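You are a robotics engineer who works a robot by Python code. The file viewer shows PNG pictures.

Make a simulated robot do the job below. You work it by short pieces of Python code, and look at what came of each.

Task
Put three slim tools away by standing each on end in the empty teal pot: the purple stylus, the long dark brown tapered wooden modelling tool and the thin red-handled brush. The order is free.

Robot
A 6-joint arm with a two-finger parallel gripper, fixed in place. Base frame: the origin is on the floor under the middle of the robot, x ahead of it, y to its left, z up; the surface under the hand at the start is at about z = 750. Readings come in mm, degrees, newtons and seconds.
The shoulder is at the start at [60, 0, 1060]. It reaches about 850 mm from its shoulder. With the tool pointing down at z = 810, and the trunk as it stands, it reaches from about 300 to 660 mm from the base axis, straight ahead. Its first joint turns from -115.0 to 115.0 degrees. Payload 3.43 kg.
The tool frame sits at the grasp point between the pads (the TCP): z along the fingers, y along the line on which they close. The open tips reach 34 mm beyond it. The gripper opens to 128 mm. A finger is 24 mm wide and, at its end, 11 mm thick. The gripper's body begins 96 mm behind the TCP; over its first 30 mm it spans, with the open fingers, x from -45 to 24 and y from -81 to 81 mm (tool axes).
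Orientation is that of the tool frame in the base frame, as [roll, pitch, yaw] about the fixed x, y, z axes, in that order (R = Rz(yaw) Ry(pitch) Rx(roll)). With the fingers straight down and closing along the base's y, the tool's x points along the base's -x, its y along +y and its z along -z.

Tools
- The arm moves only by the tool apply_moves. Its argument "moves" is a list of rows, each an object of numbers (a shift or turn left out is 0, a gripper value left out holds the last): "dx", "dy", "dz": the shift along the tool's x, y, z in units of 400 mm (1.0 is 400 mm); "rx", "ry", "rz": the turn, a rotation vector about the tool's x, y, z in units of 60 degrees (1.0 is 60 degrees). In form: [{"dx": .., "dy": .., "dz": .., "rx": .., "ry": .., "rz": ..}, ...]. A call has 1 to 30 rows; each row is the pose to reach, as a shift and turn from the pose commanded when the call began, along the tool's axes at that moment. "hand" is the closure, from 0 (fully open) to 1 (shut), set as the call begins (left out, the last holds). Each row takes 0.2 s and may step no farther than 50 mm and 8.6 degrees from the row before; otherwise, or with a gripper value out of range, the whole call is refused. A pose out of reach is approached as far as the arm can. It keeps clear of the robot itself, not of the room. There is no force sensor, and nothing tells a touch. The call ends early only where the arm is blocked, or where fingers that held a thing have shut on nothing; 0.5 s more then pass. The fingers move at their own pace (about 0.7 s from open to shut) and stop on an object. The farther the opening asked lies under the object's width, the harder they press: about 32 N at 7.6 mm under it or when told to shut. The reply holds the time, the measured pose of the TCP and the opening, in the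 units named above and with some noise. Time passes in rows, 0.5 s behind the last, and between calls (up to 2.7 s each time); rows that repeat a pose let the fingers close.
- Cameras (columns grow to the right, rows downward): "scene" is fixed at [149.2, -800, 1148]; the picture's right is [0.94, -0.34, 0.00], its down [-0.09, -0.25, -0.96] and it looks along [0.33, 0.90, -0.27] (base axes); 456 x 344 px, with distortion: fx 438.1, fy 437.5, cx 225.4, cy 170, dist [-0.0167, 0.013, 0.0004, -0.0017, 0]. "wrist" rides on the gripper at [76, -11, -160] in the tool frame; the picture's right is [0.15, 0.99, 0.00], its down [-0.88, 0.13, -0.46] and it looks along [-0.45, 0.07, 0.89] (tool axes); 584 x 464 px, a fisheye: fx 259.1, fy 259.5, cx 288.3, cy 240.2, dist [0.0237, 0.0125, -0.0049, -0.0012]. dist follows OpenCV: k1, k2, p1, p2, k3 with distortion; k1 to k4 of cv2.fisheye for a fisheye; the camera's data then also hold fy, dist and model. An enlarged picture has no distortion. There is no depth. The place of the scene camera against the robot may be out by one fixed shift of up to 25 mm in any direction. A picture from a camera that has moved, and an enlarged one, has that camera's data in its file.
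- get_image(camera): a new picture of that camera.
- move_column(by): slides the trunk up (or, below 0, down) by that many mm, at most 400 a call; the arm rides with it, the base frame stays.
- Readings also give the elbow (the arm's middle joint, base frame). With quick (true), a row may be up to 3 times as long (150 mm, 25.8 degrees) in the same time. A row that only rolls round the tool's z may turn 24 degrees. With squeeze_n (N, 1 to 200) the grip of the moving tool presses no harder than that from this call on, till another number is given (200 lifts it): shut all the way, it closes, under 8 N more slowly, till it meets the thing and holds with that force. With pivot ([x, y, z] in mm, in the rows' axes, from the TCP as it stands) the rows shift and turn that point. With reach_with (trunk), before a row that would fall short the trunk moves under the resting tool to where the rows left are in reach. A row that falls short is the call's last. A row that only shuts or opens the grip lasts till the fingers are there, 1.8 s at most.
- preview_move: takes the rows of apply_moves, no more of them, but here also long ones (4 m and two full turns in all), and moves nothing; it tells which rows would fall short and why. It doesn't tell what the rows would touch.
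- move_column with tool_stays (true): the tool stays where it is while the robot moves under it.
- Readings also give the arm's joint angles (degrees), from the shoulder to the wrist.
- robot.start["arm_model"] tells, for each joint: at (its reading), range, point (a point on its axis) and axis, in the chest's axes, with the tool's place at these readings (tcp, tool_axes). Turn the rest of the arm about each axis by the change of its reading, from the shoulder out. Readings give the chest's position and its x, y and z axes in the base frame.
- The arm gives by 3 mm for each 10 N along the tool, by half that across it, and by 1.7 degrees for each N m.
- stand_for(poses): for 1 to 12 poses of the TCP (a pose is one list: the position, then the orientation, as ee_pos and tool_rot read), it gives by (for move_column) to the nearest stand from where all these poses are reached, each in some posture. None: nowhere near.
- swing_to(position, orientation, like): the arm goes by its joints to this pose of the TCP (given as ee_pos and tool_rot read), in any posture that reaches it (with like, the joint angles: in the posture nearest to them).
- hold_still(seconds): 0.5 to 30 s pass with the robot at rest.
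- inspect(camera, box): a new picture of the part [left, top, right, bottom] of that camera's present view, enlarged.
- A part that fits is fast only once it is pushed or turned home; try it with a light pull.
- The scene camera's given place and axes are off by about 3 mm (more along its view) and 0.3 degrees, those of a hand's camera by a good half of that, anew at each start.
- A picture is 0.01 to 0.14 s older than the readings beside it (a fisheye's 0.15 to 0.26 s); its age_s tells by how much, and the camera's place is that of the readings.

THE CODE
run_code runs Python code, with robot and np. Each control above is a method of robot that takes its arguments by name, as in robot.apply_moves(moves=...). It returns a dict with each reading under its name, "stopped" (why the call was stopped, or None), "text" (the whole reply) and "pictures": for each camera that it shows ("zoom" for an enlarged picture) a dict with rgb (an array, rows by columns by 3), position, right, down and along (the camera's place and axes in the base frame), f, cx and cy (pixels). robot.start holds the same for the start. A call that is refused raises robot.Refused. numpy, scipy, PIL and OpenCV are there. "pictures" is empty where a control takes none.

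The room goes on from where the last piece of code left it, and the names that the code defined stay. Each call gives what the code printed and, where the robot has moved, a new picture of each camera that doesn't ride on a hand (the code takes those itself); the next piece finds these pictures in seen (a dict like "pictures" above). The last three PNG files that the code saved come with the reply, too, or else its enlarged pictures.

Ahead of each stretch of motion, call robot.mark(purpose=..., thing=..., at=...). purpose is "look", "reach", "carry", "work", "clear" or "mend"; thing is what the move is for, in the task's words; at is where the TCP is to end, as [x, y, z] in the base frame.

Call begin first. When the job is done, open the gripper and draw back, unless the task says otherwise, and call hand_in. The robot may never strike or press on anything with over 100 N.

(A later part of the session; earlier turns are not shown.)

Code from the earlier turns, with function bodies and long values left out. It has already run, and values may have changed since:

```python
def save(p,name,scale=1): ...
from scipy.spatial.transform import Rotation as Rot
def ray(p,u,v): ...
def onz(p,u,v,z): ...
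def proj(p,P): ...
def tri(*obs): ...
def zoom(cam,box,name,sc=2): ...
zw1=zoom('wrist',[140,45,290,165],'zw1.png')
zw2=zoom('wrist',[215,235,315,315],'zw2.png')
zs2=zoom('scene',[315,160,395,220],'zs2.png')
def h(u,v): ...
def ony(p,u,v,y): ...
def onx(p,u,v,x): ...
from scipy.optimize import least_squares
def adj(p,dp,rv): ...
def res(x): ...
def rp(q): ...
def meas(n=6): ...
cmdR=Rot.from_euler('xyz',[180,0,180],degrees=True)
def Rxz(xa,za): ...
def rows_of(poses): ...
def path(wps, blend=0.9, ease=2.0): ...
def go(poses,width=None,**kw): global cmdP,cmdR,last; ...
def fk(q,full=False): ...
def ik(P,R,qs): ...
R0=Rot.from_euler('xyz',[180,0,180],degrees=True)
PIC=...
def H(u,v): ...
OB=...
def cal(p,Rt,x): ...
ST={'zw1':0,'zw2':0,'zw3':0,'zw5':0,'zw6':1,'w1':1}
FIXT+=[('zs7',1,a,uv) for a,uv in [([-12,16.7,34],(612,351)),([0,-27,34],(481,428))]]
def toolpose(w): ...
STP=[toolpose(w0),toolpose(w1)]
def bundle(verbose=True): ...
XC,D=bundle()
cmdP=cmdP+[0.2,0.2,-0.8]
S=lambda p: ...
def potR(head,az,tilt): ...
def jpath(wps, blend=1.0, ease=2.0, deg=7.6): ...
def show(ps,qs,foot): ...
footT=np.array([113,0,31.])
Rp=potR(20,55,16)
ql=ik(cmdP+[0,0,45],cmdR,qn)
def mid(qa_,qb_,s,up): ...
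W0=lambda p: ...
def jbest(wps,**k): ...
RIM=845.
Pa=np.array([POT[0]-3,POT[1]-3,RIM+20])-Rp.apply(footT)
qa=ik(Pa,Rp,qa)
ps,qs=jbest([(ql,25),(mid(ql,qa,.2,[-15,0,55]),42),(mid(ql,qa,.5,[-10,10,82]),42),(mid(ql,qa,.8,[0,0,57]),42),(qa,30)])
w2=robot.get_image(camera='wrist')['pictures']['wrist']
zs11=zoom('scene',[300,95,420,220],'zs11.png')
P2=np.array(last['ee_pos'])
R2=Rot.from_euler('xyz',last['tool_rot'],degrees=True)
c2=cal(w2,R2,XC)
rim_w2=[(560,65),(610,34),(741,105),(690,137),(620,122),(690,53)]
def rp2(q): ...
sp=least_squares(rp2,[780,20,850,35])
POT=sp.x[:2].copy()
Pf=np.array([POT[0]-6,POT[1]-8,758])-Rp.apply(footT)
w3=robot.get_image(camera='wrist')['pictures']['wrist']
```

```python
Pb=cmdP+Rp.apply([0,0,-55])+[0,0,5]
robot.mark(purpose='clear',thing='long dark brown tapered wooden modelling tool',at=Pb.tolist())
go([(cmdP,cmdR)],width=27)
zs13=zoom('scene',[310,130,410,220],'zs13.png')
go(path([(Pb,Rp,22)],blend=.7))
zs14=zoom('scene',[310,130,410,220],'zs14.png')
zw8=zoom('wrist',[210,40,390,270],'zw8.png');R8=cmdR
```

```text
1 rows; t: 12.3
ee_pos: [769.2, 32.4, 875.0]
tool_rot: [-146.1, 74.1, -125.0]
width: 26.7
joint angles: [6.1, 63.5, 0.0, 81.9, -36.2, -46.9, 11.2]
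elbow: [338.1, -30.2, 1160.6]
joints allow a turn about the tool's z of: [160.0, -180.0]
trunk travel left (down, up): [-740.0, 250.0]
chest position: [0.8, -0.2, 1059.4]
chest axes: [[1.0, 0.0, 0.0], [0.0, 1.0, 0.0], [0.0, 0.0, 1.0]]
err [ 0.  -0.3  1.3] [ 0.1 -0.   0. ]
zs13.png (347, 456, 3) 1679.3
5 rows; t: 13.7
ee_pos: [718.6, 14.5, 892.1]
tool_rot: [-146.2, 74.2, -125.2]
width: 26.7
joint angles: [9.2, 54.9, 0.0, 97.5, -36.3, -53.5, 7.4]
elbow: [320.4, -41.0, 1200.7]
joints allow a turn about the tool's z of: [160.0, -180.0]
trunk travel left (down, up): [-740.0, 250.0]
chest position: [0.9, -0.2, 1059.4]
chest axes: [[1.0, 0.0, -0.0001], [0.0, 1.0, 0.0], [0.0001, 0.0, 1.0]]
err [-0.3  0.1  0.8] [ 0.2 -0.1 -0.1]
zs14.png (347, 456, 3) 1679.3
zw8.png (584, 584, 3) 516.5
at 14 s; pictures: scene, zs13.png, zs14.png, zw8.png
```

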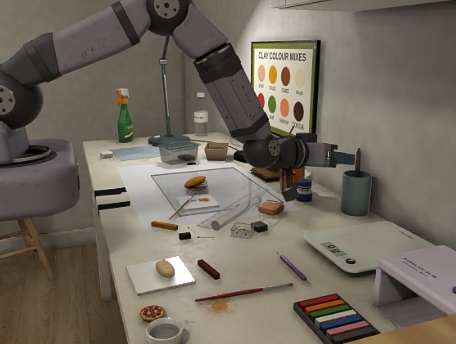

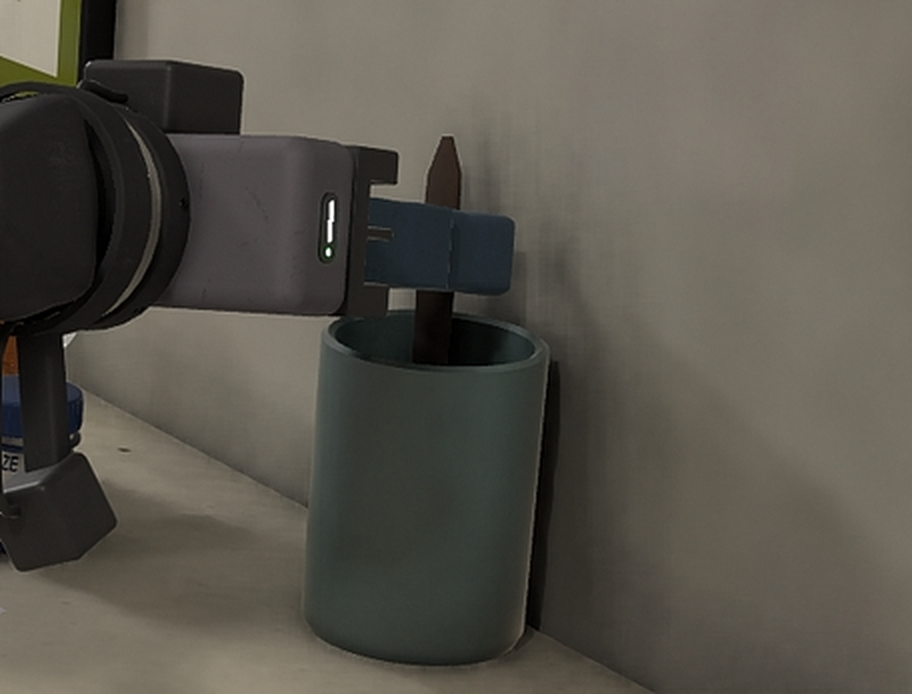

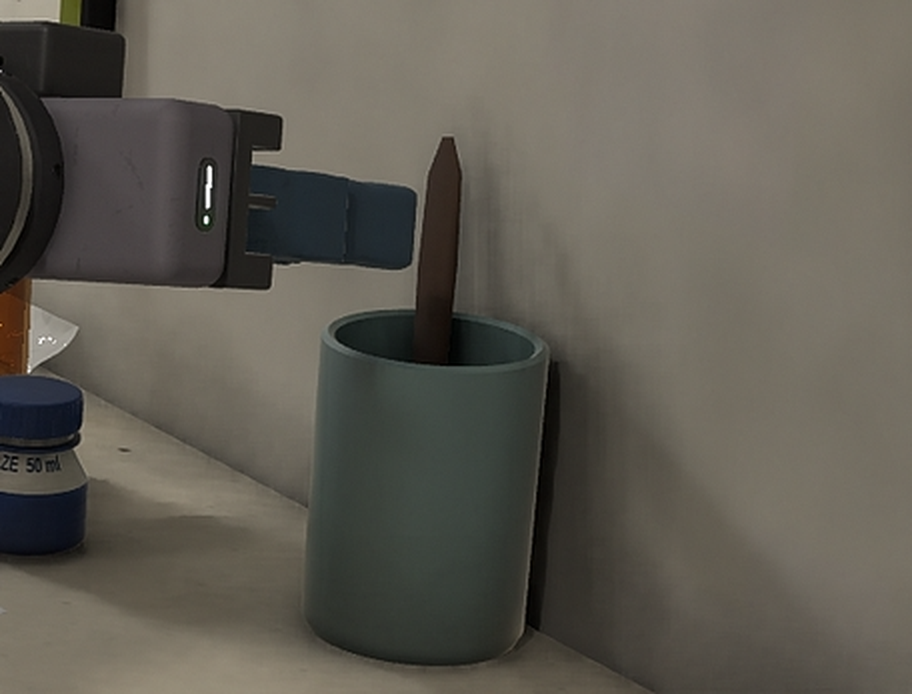

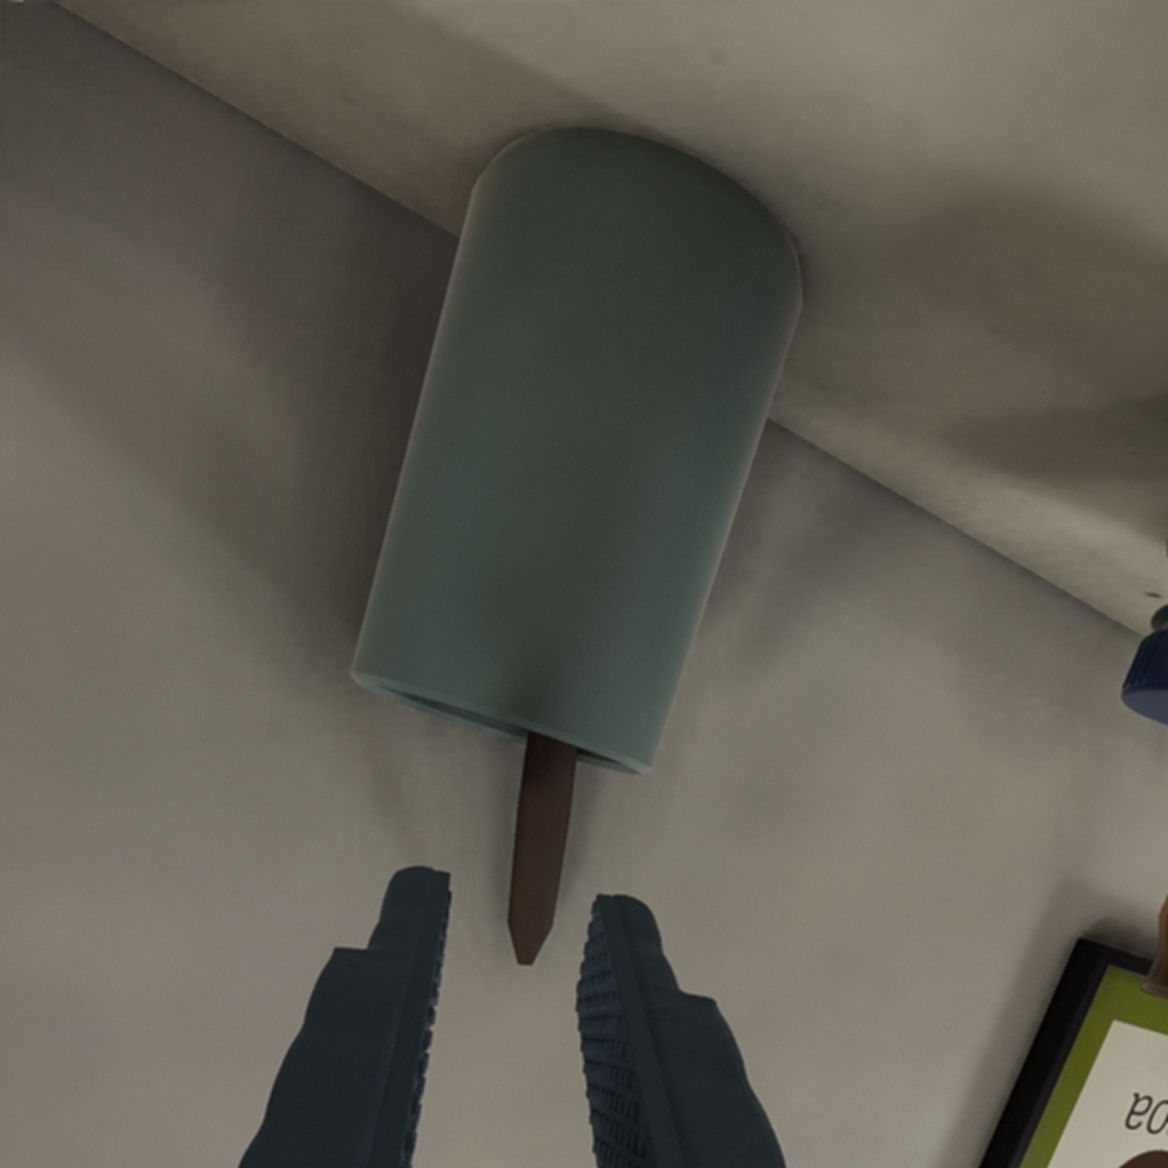

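```python
c8=cal(zw8,R8,XC)
mtop,e=tri((c8,*h(526,964)),(S(zs14),*h(447,137)));print('top',mtop,e,'before',Pf+[0,0,1.2]+Rp.apply([-39.5,0,31]))
def axis2(a,b):
    ns=[]
    for p,u1,u2 in(a,b):
        ns.append(np.cross(ray(p,*h(*u1))[1],ray(p,*h(*u2))[1]))
    d=np.cross(*ns);d/=np.linalg.norm(d);return d*np.sign(d[2])
mup=axis2((c8,(526,964),(552,750)),(S(zs14),(447,137),(431,355)));mfoot=mtop-152.4*mup
print(np.round(mup,3).tolist(),'foot',mfoot,'rim',mtop-mup*(mtop[2]-845)/mup[2])
bE=D['bend'].copy();bT=D['btip'].copy();bd=bE-bT;bd[2]=0;bd/=np.linalg.norm(bd)
for a,b in [((274,330),(291,330)),((279,480),(301,480)),((284,580),(307,580)),((290,660),(310,660)),((296,710),(312,710))]:
    A=onz(W0(zw1),*h(*a),753);B=onz(W0(zw1),*h(*b),753);print('w',np.linalg.norm(A-B)*.89,(bE-(A+B)/2)@bd)
Gb=bE-bd*108;Rb=Rxz(bd,[0,0,-1]);print(Gb)
qn=ik(cmdP,cmdR,last['joint angles'])
qh=ik(np.array([Gb[0],Gb[1],850]),Rb,[30,35,0,105,0,40,-30]);qp=ik(np.array([Gb[0],Gb[1],815]),Rb,qh)
ps,qs=jbest([(mid(qn,qh,.33,[-10,0,35]),42),(mid(qn,qh,.67,[-10,0,40]),42),(qh,42),(qp,25)])
show(ps,qs,[0,0,34])
print(robot.preview_move(moves=rows_of(ps+[([Gb[0],Gb[1],784],Rb)]))['text'])
```

```text
top [812.9  62.8 899.8] [0.9, 0.9] before [803.8  51.9 905.8]
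[0.21, 0.288, 0.934] foot [780.9  18.8 757.4] rim [800.6  45.9 845. ]
w 4.422716722014665 15.269176143998722
w 5.94300775892284 51.717612824902346
w 6.376159031989487 77.5795154703847
w 5.66335812909763 99.26084897579068
w 4.592223188033697 113.21390700275164
[ 417.2 -226.8  752. ]
[719.1   6.5 890.8] foot [750.3  17.1 882.5] cam [550.1 -79.4 842.6] q [  9.5  54.5  97.7 -35.7 -52.    6.7]
[718.6 -11.7 889.8] foot [749.9  -2.7 880.2] cam [544.7 -91.6 849.7] q [ 10.3  53.   98.4 -34.4 -48.7   5.4]
[714.8 -42.3 888.3] foot [746.1 -36.2 876.4] cam [ 533.7 -111.3  862.1] q [ 11.7  50.6  99.5 -32.3 -43.    3.3]
[705.6 -77.4 886.6] foot [736.3 -74.4 872.2] cam [ 518.3 -132.6  877.3] q [ 13.4  47.8 100.9 -29.9 -36.3   0.8]
[ 690.5 -113.1  884.8] foot [ 719.9 -113.3  867.8] cam [ 499.3 -153.   893.9] q [ 15.1  44.8 102.3 -27.2 -29.   -1.9]
[ 670.6 -145.9  882.1] foot [ 698.2 -148.9  862.6] cam [ 478.7 -170.6  910.2] q [ 16.9  42.  103.5 -24.5 -21.7  -4.6]
[ 646.  -176.1  878.2] foot [ 671.2 -181.5  856. ] cam [ 456.7 -186.   926. ] q [ 18.8  39.6 104.4 -21.6 -14.   -7.5]
[ 618.2 -201.5  873.9] foot [ 640.5 -208.6  849.2] cam [ 434.7 -198.6  941.4] q [ 20.7  37.4 105.1 -18.8  -6.3 -10.4]
[ 586.3 -221.9  869.8] foot [ 605.3 -230.1  842.9] cam [ 411.9 -208.7  957.3] q [ 22.6  35.3 105.6 -15.8   1.7 -13.4]
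[ 553.4 -235.6  865.5] foot [ 568.8 -244.   836.4] cam [ 390.5 -216.   972. ] q [ 24.5  33.6 105.9 -12.8   9.6 -16.3]
[ 520.2 -242.9  859.5] foot [ 531.9 -250.7  828.6] cam [ 371.2 -221.4  984.3] q [ 26.4  32.6 105.8  -9.9  17.5 -19.3]
[ 489.2 -244.2  853.3] foot [ 497.3 -250.6  821. ] cam [ 354.9 -225.3  994.2] q [ 28.1  32.2 105.4  -7.1  25.1 -22.1]
[ 459.8 -240.6  848.6] foot [ 464.6 -245.   815.2] cam [ 340.6 -228.4 1003.1] q [ 29.8  32.2 104.8  -4.3  32.5 -24.9]
[ 436.8 -234.5  843.8] foot [ 438.9 -236.6  810. ] cam [ 329.8 -230.8 1007.5] q [ 31.2  32.6 104.4  -2.   38.1 -27.2]
[ 423.2 -229.4  834.7] foot [ 423.8 -230.1  800.7] cam [ 323.6 -232.2 1003. ] q [ 32.   33.8 104.2  -0.6  40.6 -28.7]
[ 418.4 -227.4  823.7] foot [ 418.5 -227.5  789.7] cam [ 321.4 -232.6  993.4] q [ 32.3  35.2 104.3  -0.1  40.3 -29.2]
[ 417.3 -226.9  817.1] foot [ 417.4 -226.9  783.1] cam [ 320.8 -232.6  987.1] q [ 32.4  36.1 104.3   0.   39.6 -29.3]
[ 417.2 -226.8  815. ] foot [ 417.2 -226.8  781. ] cam [ 320.7 -232.6  985. ] q [ 32.4  36.3 104.4   0.   39.3 -29.3]
every row is in reach
at 14 s; pictures: scene
```

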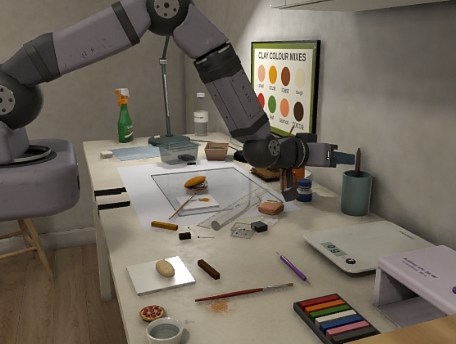

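```python
robot.mark(purpose='reach',thing='thin red-handled brush',at=[float(Gb[0]),float(Gb[1]),784.3])
go(ps)
P4=np.array(last['ee_pos']);R4=Rot.from_euler('xyz',last['tool_rot'],degrees=True)
zw9=zoom('wrist',[205,65,395,270],'zw9.png')
zs15=zoom('scene',[205,250,305,320],'zs15.png')
c=cal(zw9,R4,XC);print(proj(c,[D['bend'],D['bfer'],D['btip']])*2+.5)
```

```text
18 rows; t: 17.6
ee_pos: [418.1, -226.9, 816.7]
tool_rot: [-180.0, 0.2, 177.1]
width: 26.7
joint angles: [32.5, 36.0, 0.0, 104.5, 0.2, 39.3, -29.8]
elbow: [231.4, -108.8, 1278.2]
joints allow a turn about the tool's z of: [200.0, -140.0]
trunk travel left (down, up): [-740.0, 250.0]
chest position: [0.8, -0.1, 1059.4]
chest axes: [[1.0, 0.0, 0.0], [0.0, 1.0, -0.0001], [0.0, 0.0001, 1.0]]
err [ 0.9 -0.1  1.7] [-0.  -0.2  0.2]
zw9.png (584, 584, 3) 607.6
zs15.png (347, 456, 3) 1992.8
[[ 616.1  155.9]
 [ 505.1  865. ]
 [ 465.6 1104.9]]
at 18 s; pictures: scene, zw9.png, zs15.png
```

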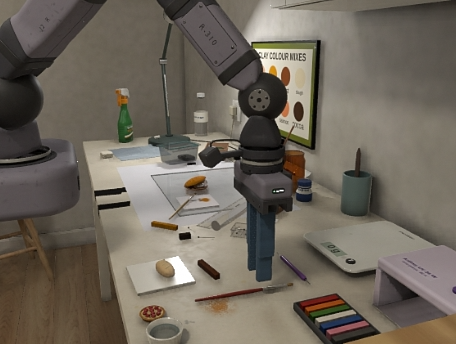

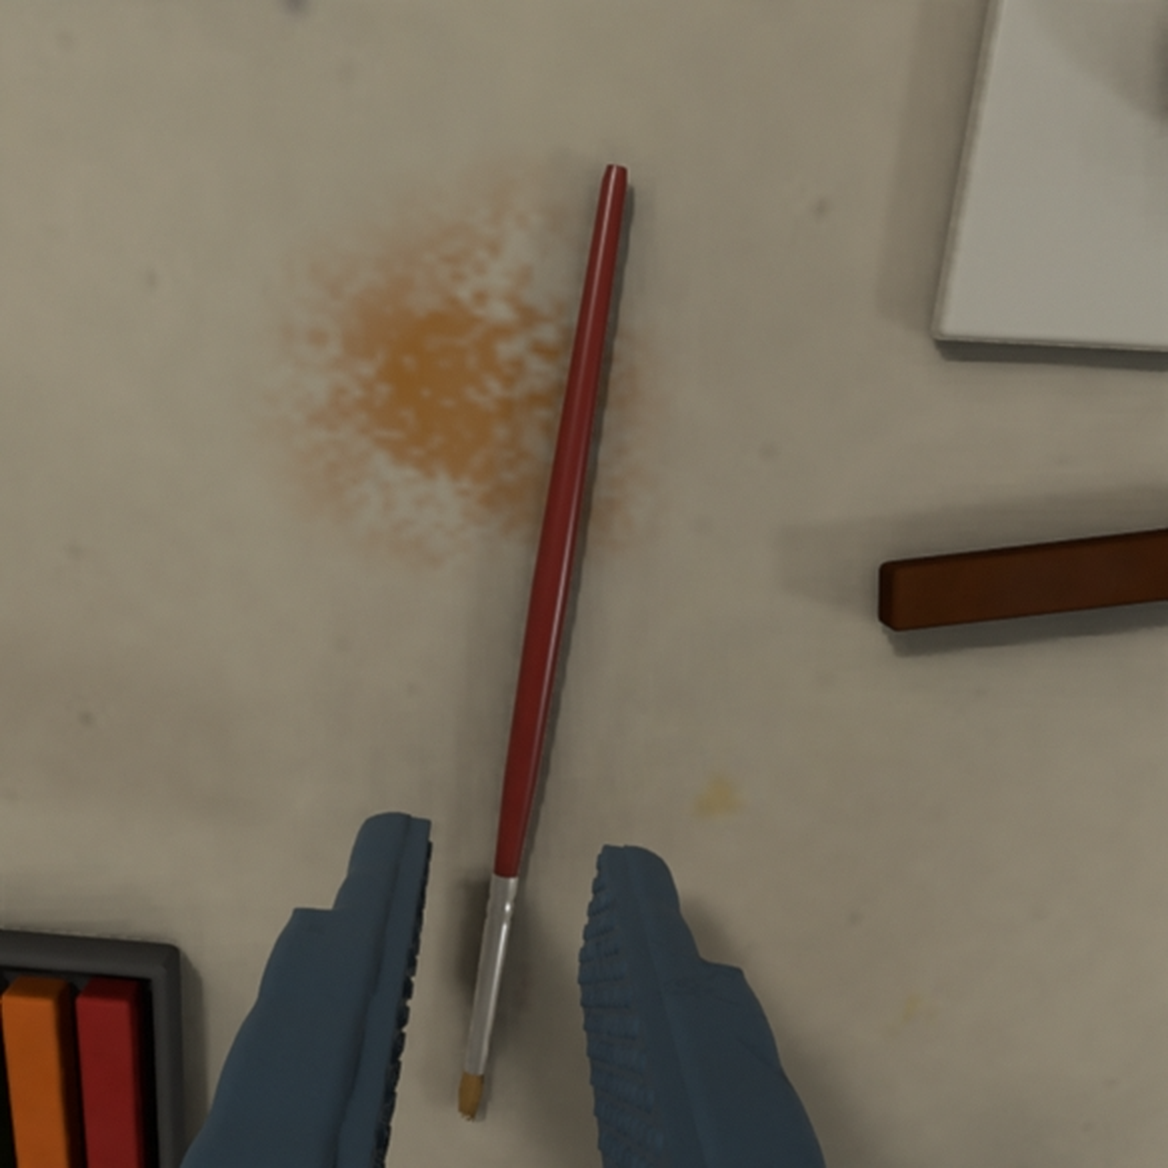

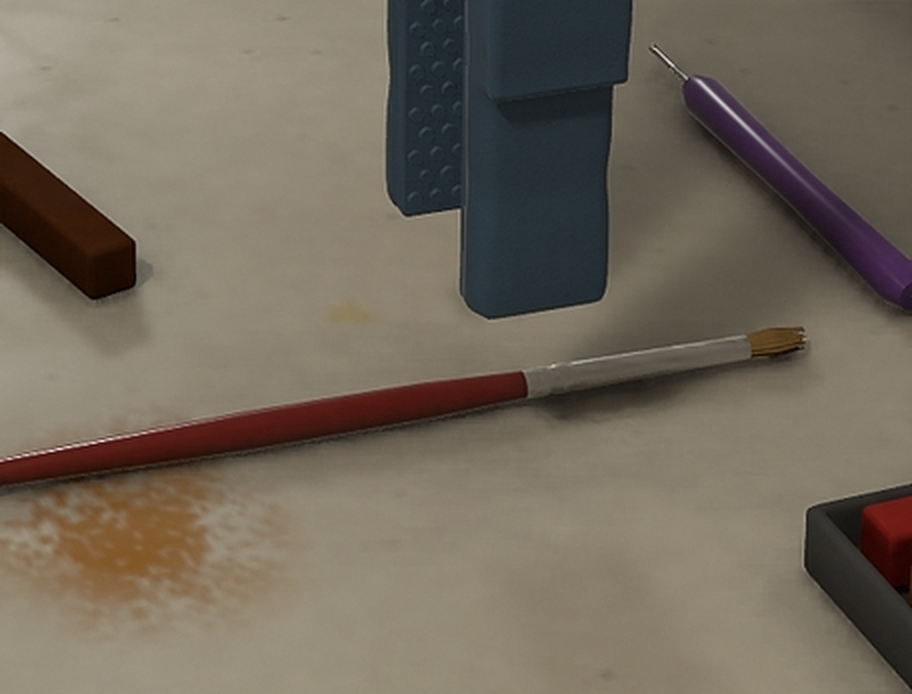

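```python
w4=robot.get_image(camera='wrist')['pictures']['wrist']
PIC['zw9']=(zw9,R4);PIC['zs15']=(zs15,None);ST['zw9']=2;STP.append(toolpose(w4));print(STP[-1][0],STP[-1][1].as_euler('xyz',degrees=True))
OB['bend']['zw9']=(616,166);OB['bfer'].update({'zw9':(505,876),'zs15':(526,384)});OB['btip'].update({'zw9':(468,1116),'zs15':(805,339)})
OB['t5'].update({'zw9':(718,797),'zs15':(349,314)});OB['t6']={'zw1':(400,296),'zw9':(821,207)};OB['t7']={'zw1':(39,592),'zw9':(86,718)}
FIXT+=[('zw9',2,a,uv) for a,uv in [([12,-13.9,34],(431,820)),([12,13.9,34],(603,845))]]
FIXT+=[('zs15',2,a,uv) for a,uv in [([12,13.9,34],(405,216)),([0,-24.2,34],(544,310))]]
XC,D=bundle()
```

```text
[ 417.8 -227.   816.7] [179.9   0.2 177.2]
bend w1 [-1.  -0.2  0.6]
bfer w1 [ 0.5 -0.3  0.3]
btip w1 [1.7 0.1 0.4]
fix zw3 [ 0.6 -0.3  0.1]
fix zs15 [ 0.5 -0.2 -0. ]
[-0.71, -7.43, -10.45, -0.09, 0.13, 0.11, -1.82, 0.03, 2.08, -0.07, -0.02, -0.17, 749.59, -0.28, 0.3, -0.03, 0.09, -0.1, 0.07, 0.02, 0.09, 0.49, -0.06, 0.33, -0.06, -0.01, 0.03, -0.46, -0.03, -0.23, -0.01, 0.05, -0.04] sd [1.95, 1.34, 2.39, 0.13, 0.11, 0.12, 0.49, 0.48, 0.83, 0.11, 0.12, 0.11, 0.82] rms 0.39544360275770507 2.1373089087056307
{'styb': array([ 505. , -115.7,  753.8]), 'mtip': array([504.2, -99.2, 754.5]), 'pin1': array([464. ,  -7.1, 755.4]), 'pin3': array([479.7, -19.4, 755.4]), 'pin0': array([384.6,  10.3, 751.5]), 'stya': array([ 505.3, -243.8,  753.9]), 'bend': array([ 310.4, -221. ,  752.6]), 'bfer': array([ 424.4, -226.7,  752.8]), 'btip': array([ 479.2, -229.6,  752.6]), 't1': array([404.7, -55.1, 749.6]), 't2': array([383.4, -71.9, 749.6]), 't3': array([439.1, -67. , 749.6]), 't4': array([426.5, -79.4, 749.6]), 't5': array([ 406.1, -187.6,  749.6]), 't6': array([ 311.9, -188.5,  749.6]), 't7': array([ 402.7, -306.5,  749.6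])}
at 18 s; pictures: none, as the robot has not moved
```

```python
cmdP=cmdP+[0,0,0.9]
bE=D['bend'].copy();bT=D['btip'].copy();bd=bE-bT;bd[2]=0;bd/=np.linalg.norm(bd);Gb=bE-bd*107;Rb=Rxz(bd,[0,0,-1])
go(path([([Gb[0],Gb[1],784.0],Rb,13)],blend=.6))
if last['ee_pos'][2]<785.3:
    go([(cmdP,cmdR)],width=0,squeeze_n=15)
zw10=zoom('wrist',[215,60,385,270],'zw10.png')
zs16=zoom('scene',[215,260,300,315],'zs16.png')
```

```text
5 rows; t: 19.0
ee_pos: [416.9, -226.1, 784.6]
tool_rot: [-180.0, 0.2, 177.1]
width: 26.7
joint angles: [32.5, 40.4, 0.0, 104.5, 0.2, 34.9, -29.7]
elbow: [242.4, -119.3, 1261.9]
joints allow a turn about the tool's z of: [200.0, -140.0]
trunk travel left (down, up): [-740.0, 250.0]
chest position: [0.9, -0.2, 1059.4]
chest axes: [[1.0, 0.0, -0.0001], [0.0, 1.0, 0.0], [0.0001, 0.0, 1.0]]
err [-0.4  0.4  0.6] [-0.  -0.2  0. ]
1 rows; t: 20.8
ee_pos: [416.8, -226.3, 784.6]
tool_rot: [-180.0, 0.2, 177.1]
width: 5.9
joint angles: [32.5, 40.4, 0.0, 104.5, 0.2, 34.9, -29.7]
elbow: [242.4, -119.3, 1261.9]
joints allow a turn about the tool's z of: [200.0, -140.0]
trunk travel left (down, up): [-740.0, 250.0]
chest position: [0.8, -0.2, 1059.4]
chest axes: [[1.0, 0.0, 0.0], [0.0, 1.0, 0.0], [0.0, 0.0, 1.0]]
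err [-0.5  0.2  0.6] [-0.  -0.2  0. ]
zw10.png (584, 584, 3) 594.1
zs16.png (347, 456, 3) 2343.9
at 21 s; pictures: scene, zw10.png, zs16.png
```

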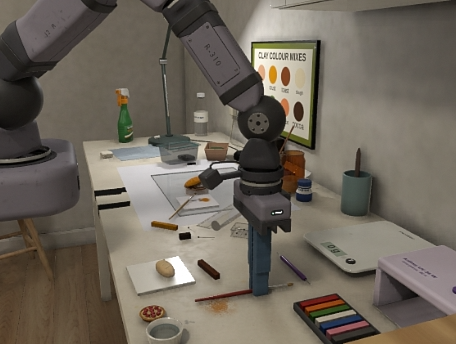

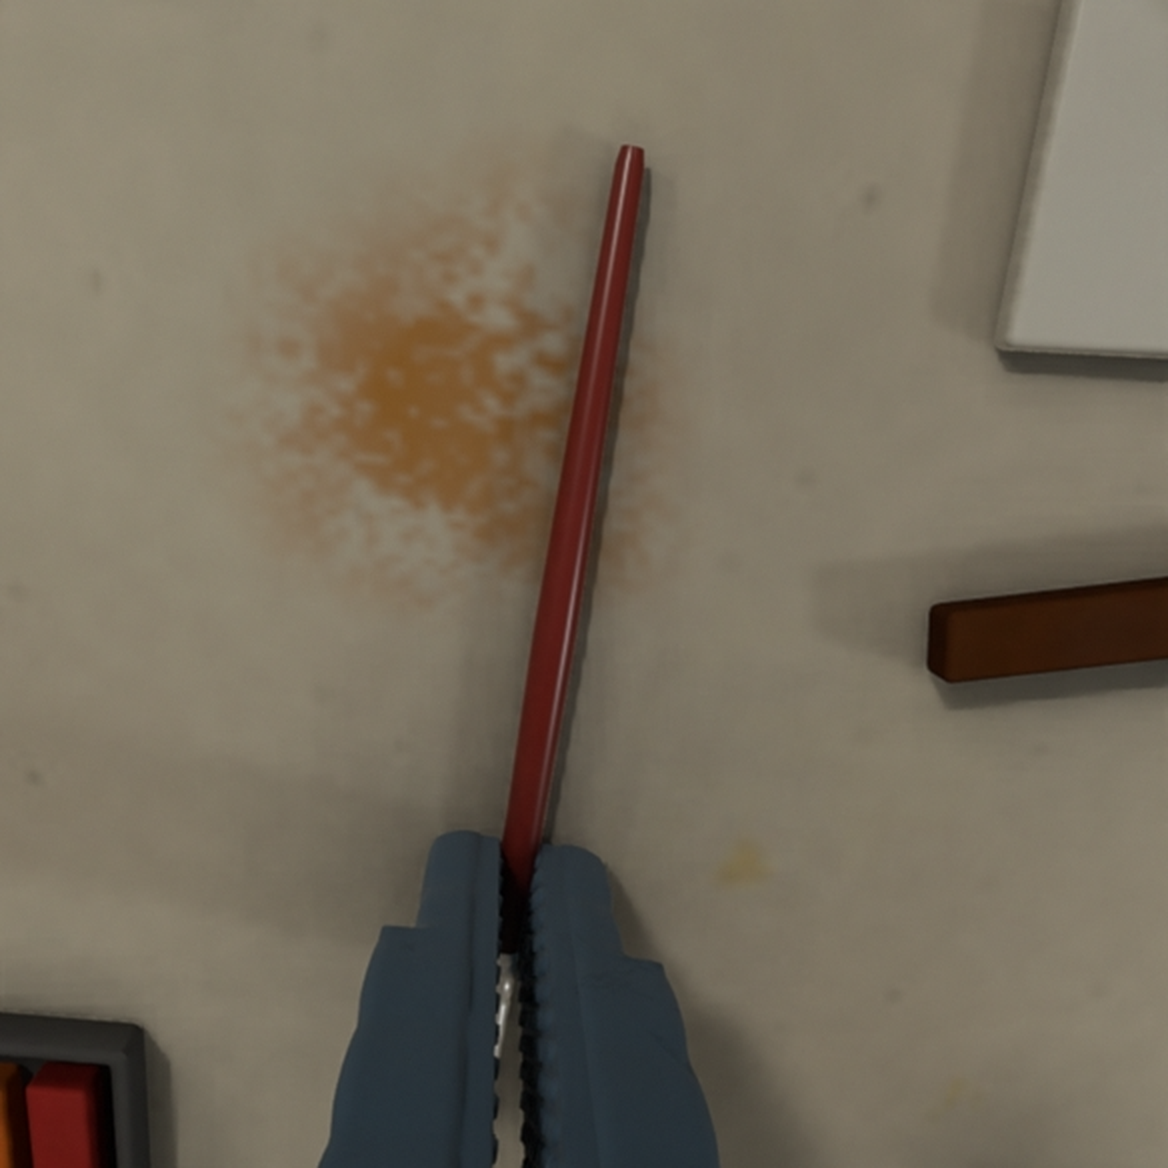

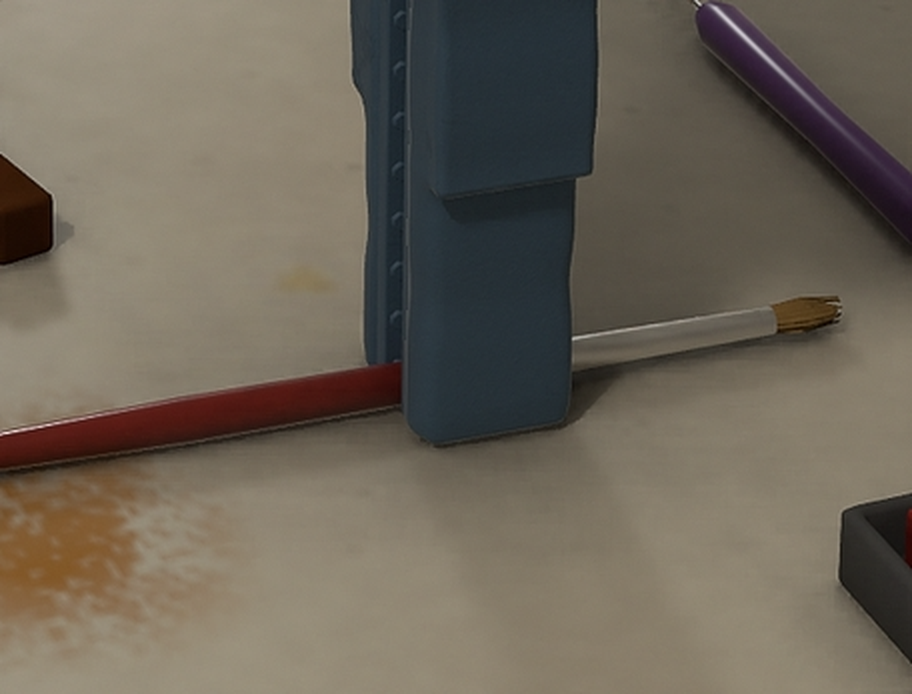

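```python
footT=np.array([106.5,0,32.]);Rp=potR(20,50,13)
Pa=np.array([POT[0]-12,POT[1]+1,RIM+20])-Rp.apply(footT)
Pf=np.array([POT[0]-18,POT[1]-1,758.5])-Rp.apply(footT)
qn=ik(cmdP,cmdR,last['joint angles']);ql=ik(cmdP+[0,0,45],cmdR,qn);qa=ik(Pa,Rp,qa)
ps,qs=jbest([(ql,22),(mid(ql,qa,.2,[-15,10,55]),42),(mid(ql,qa,.5,[-15,20,82]),42),(mid(ql,qa,.8,[-8,10,57]),42),(qa,30)])
show(ps,qs,footT)
print(robot.preview_move(moves=rows_of(ps+[(Pf,Rp)]))['text'])
```

```text
[ 417.6 -226.6  789.4] foot [ 311.2 -221.2  757.3] cam [ 321.1 -232.7  959.3] q [ 32.4  39.9 104.2   0.   35.9 -29.4]
[ 418.6 -227.   800.7] foot [ 312.4 -221.8  768.3] cam [ 321.7 -232.7  970.4] q [ 32.3  38.3 104.3  -0.1  37.2 -29.3]
[ 422.9 -228.3  817.6] foot [ 317.1 -223.8  783.5] cam [ 323.3 -231.4  985.8] q [ 32.   35.9 104.6  -0.6  38.  -28.8]
[ 434.8 -231.2  835.7] foot [ 330.7 -228.9  796.6] cam [ 327.6 -227.8  999.2] q [ 31.   33.1 105.4  -1.9  36.5 -27.1]
[ 455.7 -234.4  853.9] foot [ 355.  -236.1  806.7] cam [ 335.6 -221.8 1007.8] q [ 29.4  30.4 106.7  -4.1  32.2 -24.4]
[ 482.7 -235.1  872.6] foot [ 387.4 -242.2  815.7] cam [ 347.5 -215.  1012.5] q [ 27.5  28.2 107.7  -6.8  26.4 -21.1]
[ 514.4 -232.   890.1] foot [ 426.1 -244.9  823.7] cam [ 364.2 -208.2 1013. ] q [ 25.4  27.2 108.1  -9.6  20.3 -17.6]
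[ 548.9 -223.9  906.3] foot [ 469.2 -242.6  831.1] cam [ 385.1 -200.8 1010.5] q [ 23.2  27.1 107.7 -12.5  13.9 -14.1]
[ 583.1 -210.7  922.6] foot [ 513.2 -234.6  839.5] cam [ 407.8 -192.1 1007.2] q [ 21.   27.5 106.9 -15.4   7.7 -10.5]
[ 615.7 -192.9  938.6] foot [ 556.5 -220.9  848.7] cam [ 431.5 -182.  1003.3] q [ 18.9  28.3 106.  -18.2   1.5  -7.1]
[ 646.9 -171.5  952.3] foot [ 599.2 -202.1  856.7] cam [ 456.6 -170.7  997.1] q [ 17.   29.8 104.5 -21.   -4.7  -3.6]
[ 676.4 -146.3  963.4] foot [ 640.5 -178.   863. ] cam [ 482.8 -157.6  988.6] q [ 15.1  31.9 102.7 -23.9 -11.   -0. ]
[ 702.2 -117.4  972.9] foot [ 678.2 -148.4  868.8] cam [ 508.4 -142.3  979.1] q [ 13.3  34.4 100.6 -26.8 -17.2   3.5]
[723.  -86.4 980.2] foot [ 709.8 -114.9  873.5] cam [ 531.6 -125.   969.3] q [ 11.6  36.9  98.6 -29.5 -23.2   6.9]
[738.1 -56.1 983.4] foot [734.  -80.8 875.1] cam [ 551.1 -107.3  958.1] q [ 10.1  39.6  96.6 -32.  -28.6  10. ]
[748.6 -27.6 982.6] foot [751.4 -47.8 873.3] cam [566.9 -89.9 945.5] q [  8.8  42.4  94.6 -34.2 -33.5  12.7]
[755.2  -1.2 979.8] foot [763.4 -16.4 870. ] cam [579.5 -73.1 933. ] q [  7.6  45.   92.8 -36.2 -37.8  15.1]
[758.4  19.6 977.1] foot [770.2   8.7 867.1] cam [587.9 -59.4 923. ] q [  6.7  47.1  91.4 -37.8 -41.2  17. ]
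[759.4  30.6 975.6] foot [772.9  22.2 865.5] cam [591.8 -52.  917.7] q [  6.2  48.2  90.7 -38.6 -42.9  18. ]
[759.6  34.1 975. ] foot [773.7  26.5 865. ] cam [593.  -49.6 916. ] q [  6.1  48.6  90.5 -38.8 -43.5  18.3]
every row is in reach
at 21 s; pictures: scene
```

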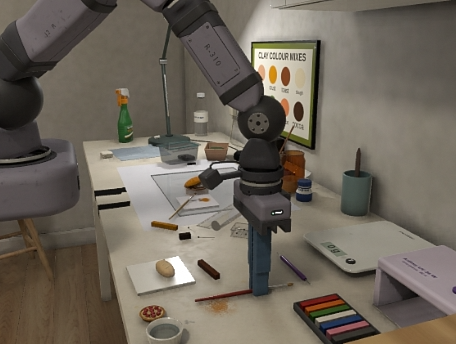

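```python
robot.mark(purpose='carry',thing='thin red-handled brush',at=Pf.tolist())
go(ps)
P5=np.array(last['ee_pos']);R5=Rot.from_euler('xyz',last['tool_rot'],degrees=True)
zw11=zoom('wrist',[210,15,410,285],'zw11.png')
zs17=zoom('scene',[300,85,420,220],'zs17.png')
E=[P5+R5.apply(footT),P5+R5.apply(footT-[169,0,0])]
print(proj(S(zs17),E)*2+.5,proj(cal(zw11,R5,XC),E)*2+.5)
```

```text
20 rows; t: 25.4
ee_pos: [760.3, 32.9, 974.5]
tool_rot: [-150.1, 77.0, -129.4]
width: 5.9
joint angles: [6.2, 48.6, 0.0, 90.4, -39.2, -43.7, 18.5]
elbow: [305.3, -25.2, 1232.3]
joints allow a turn about the tool's z of: [150.0, -190.0]
trunk travel left (down, up): [-740.0, 250.0]
chest position: [0.8, -0.3, 1059.4]
chest axes: [[1.0, 0.0, 0.0], [0.0, 1.0, 0.0001], [0.0, -0.0001, 1.0]]
err [ 0.7 -1.2 -0.5] [-0.1 -0.1  0.1]
zw11.png (584, 584, 3) 404.5
zs17.png (347, 456, 3) 1118.5
[[425.4 419.3]
 [459.1  51.2]] [[ 554.4  407.6]
 [ 439.6 1131.3]]
at 25 s; pictures: scene, zw11.png, zs17.png
```

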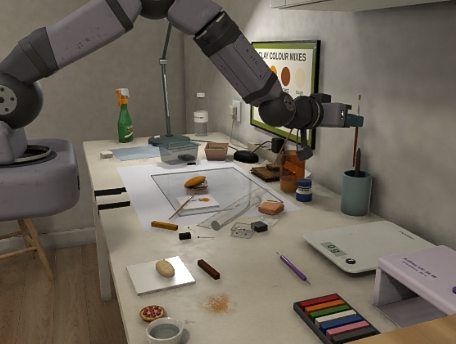

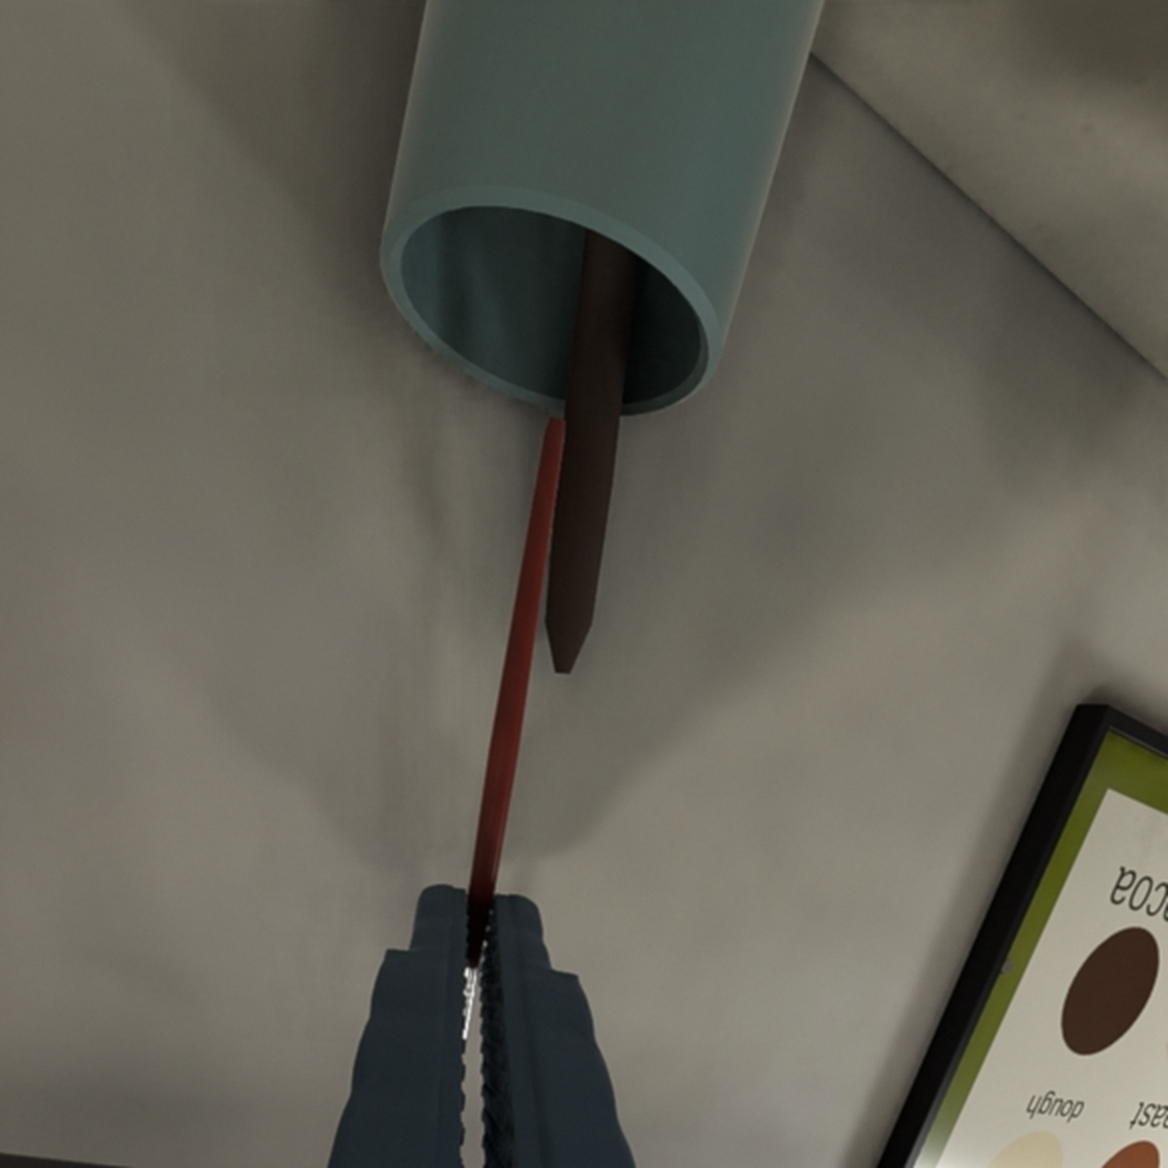

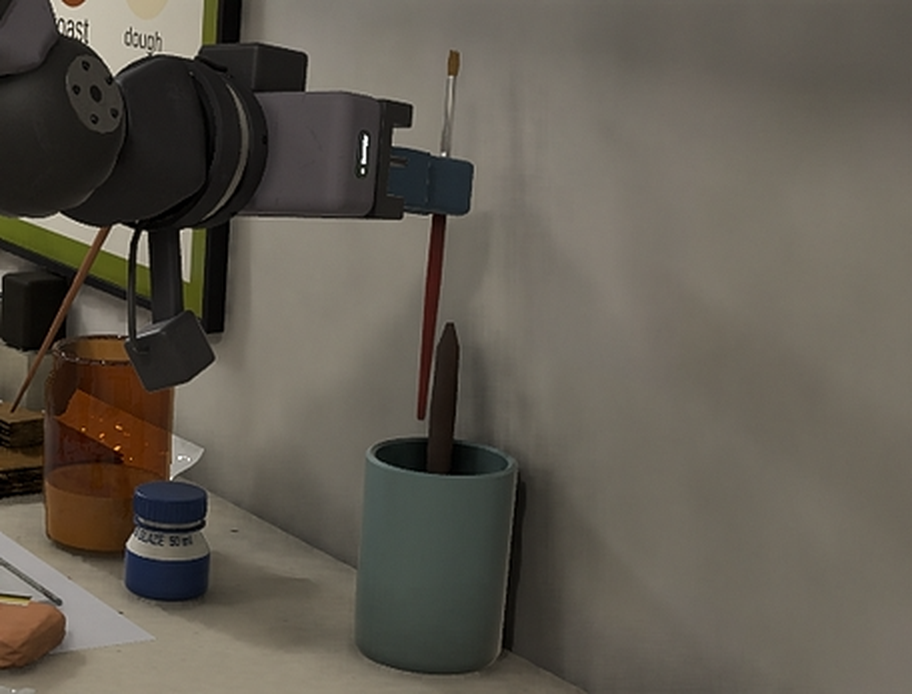

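```python
c=cal(zw11,R5,XC)
f,e=tri((c,*h(556,419)),(S(zs17),*h(421,420)));pc,e2=tri((c,*h(552,298)),(S(zs17),*h(441,457)));t_,e3=tri((c,*h(563,673)),(S(zs17),*h(450,323)))
print(f,e,pc,e2,f-pc,R5.inv().apply(f-P5),'mtop',t_-pc)
assert np.linalg.norm((f-pc)[:2]-[-11.3,-.2])<5
go(path([(Pf+[0,0,15],Rp,24),(Pf,Rp,10)],blend=.7))
zw12=zoom('wrist',[210,30,400,280],'zw12.png')
zs18=zoom('scene',[305,125,410,220],'zs18.png')
```

```text
[772.9  25.5 865.4] [1.2, 1.2] [782.3  22.2 845.8] [0.7, 0.7] [-9.5  3.3 19.7] [105.8   0.9  30.4] mtop [27.3 37.1 55.3]
8 rows; t: 27.3
ee_pos: [753.0, 32.4, 869.1]
tool_rot: [-150.1, 77.0, -129.4]
width: 5.9
joint angles: [6.5, 63.5, 0.0, 86.0, -33.8, -52.3, 10.2]
elbow: [341.9, -33.8, 1160.2]
joints allow a turn about the tool's z of: [160.0, -180.0]
trunk travel left (down, up): [-740.0, 250.0]
chest position: [0.8, -0.2, 1059.4]
chest axes: [[1.0, 0.0, 0.0], [0.0, 1.0, 0.0], [0.0, 0.0, 1.0]]
err [-0.6  0.3  0.6] [-0.1 -0.1  0.1]
zw12.png (584, 584, 3) 460.8
zs18.png (347, 456, 3) 1591.3
at 27 s; pictures: scene, zw12.png, zs18.png
```

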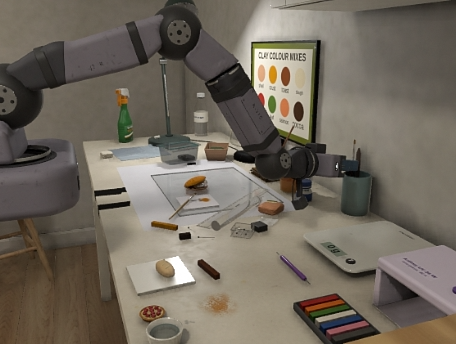

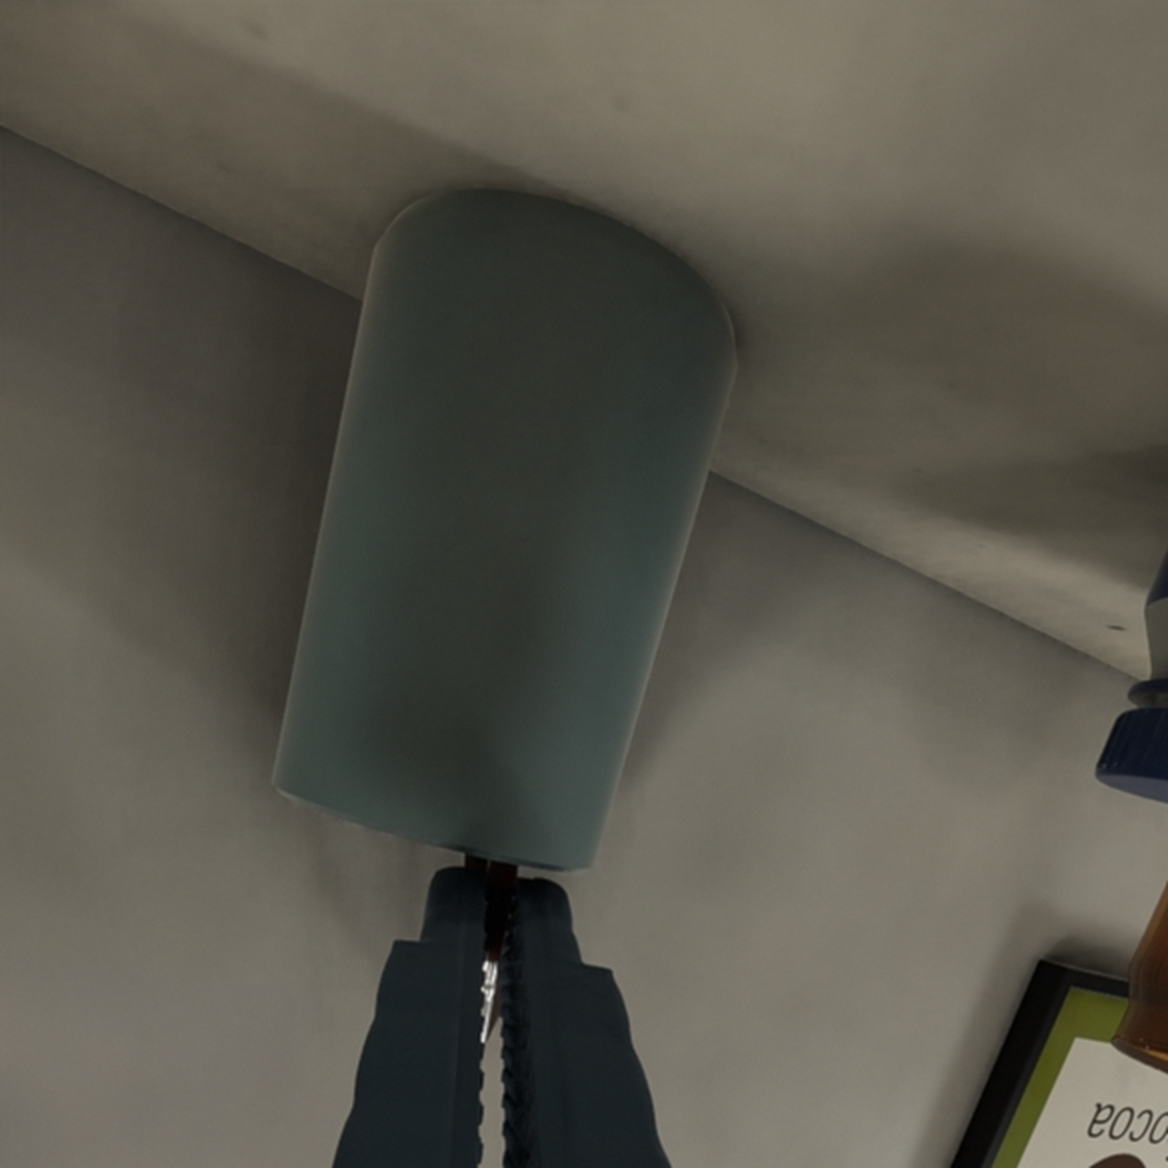

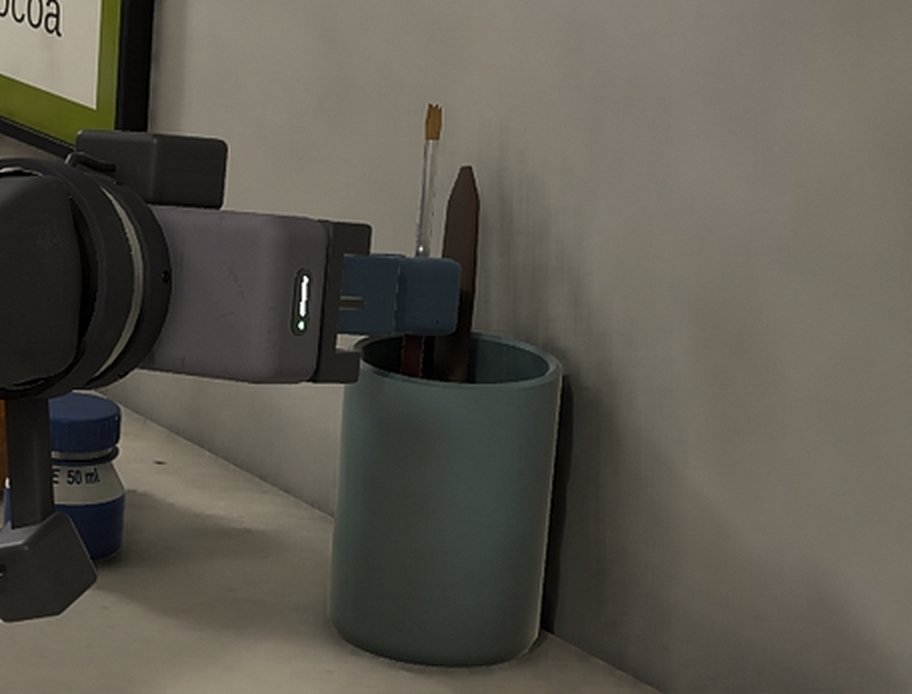

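```python
Pb=cmdP+Rp.apply([0,0,-45])+[0,0,8]
robot.mark(purpose='clear',thing='thin red-handled brush',at=Pb.tolist())
go([(cmdP,cmdR)],width=20)
go(path([(Pb,Rp,22)],blend=.7))
zs19=zoom('scene',[310,130,410,220],'zs19.png')
zw13=zoom('wrist',[210,40,390,270],'zw13.png');R13=cmdR
```

```text
1 rows; t: 27.9
ee_pos: [753.1, 32.6, 869.2]
tool_rot: [-150.1, 77.1, -129.3]
width: 19.9
joint angles: [6.5, 63.6, 0.0, 85.9, -33.8, -52.2, 10.2]
elbow: [341.9, -33.8, 1160.2]
joints allow a turn about the tool's z of: [160.0, -180.0]
trunk travel left (down, up): [-740.0, 250.0]
chest position: [0.8, -0.2, 1059.4]
chest axes: [[1.0, 0.0, 0.0], [0.0, 1.0, 0.0], [0.0, 0.0, 1.0]]
err [-0.5  0.5  0.7] [-0.  -0.2  0.2]
5 rows; t: 29.4
ee_pos: [712.1, 17.0, 885.3]
tool_rot: [-150.1, 77.1, -129.5]
width: 19.9
joint angles: [9.1, 56.6, 0.0, 98.5, -34.6, -57.5, 7.6]
elbow: [323.3, -40.1, 1193.7]
joints allow a turn about the tool's z of: [160.0, -180.0]
trunk travel left (down, up): [-740.0, 250.0]
chest position: [0.9, -0.2, 1059.4]
chest axes: [[1.0, 0.0, -0.0001], [0.0, 1.0, 0.0], [0.0001, 0.0, 1.0]]
err [-0.  -0.  -0.1] [-0.  -0.2 -0. ]
zs19.png (347, 456, 3) 1679.3
zw13.png (584, 584, 3) 516.5
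at 29 s; pictures: scene, zs19.png, zw13.png
```

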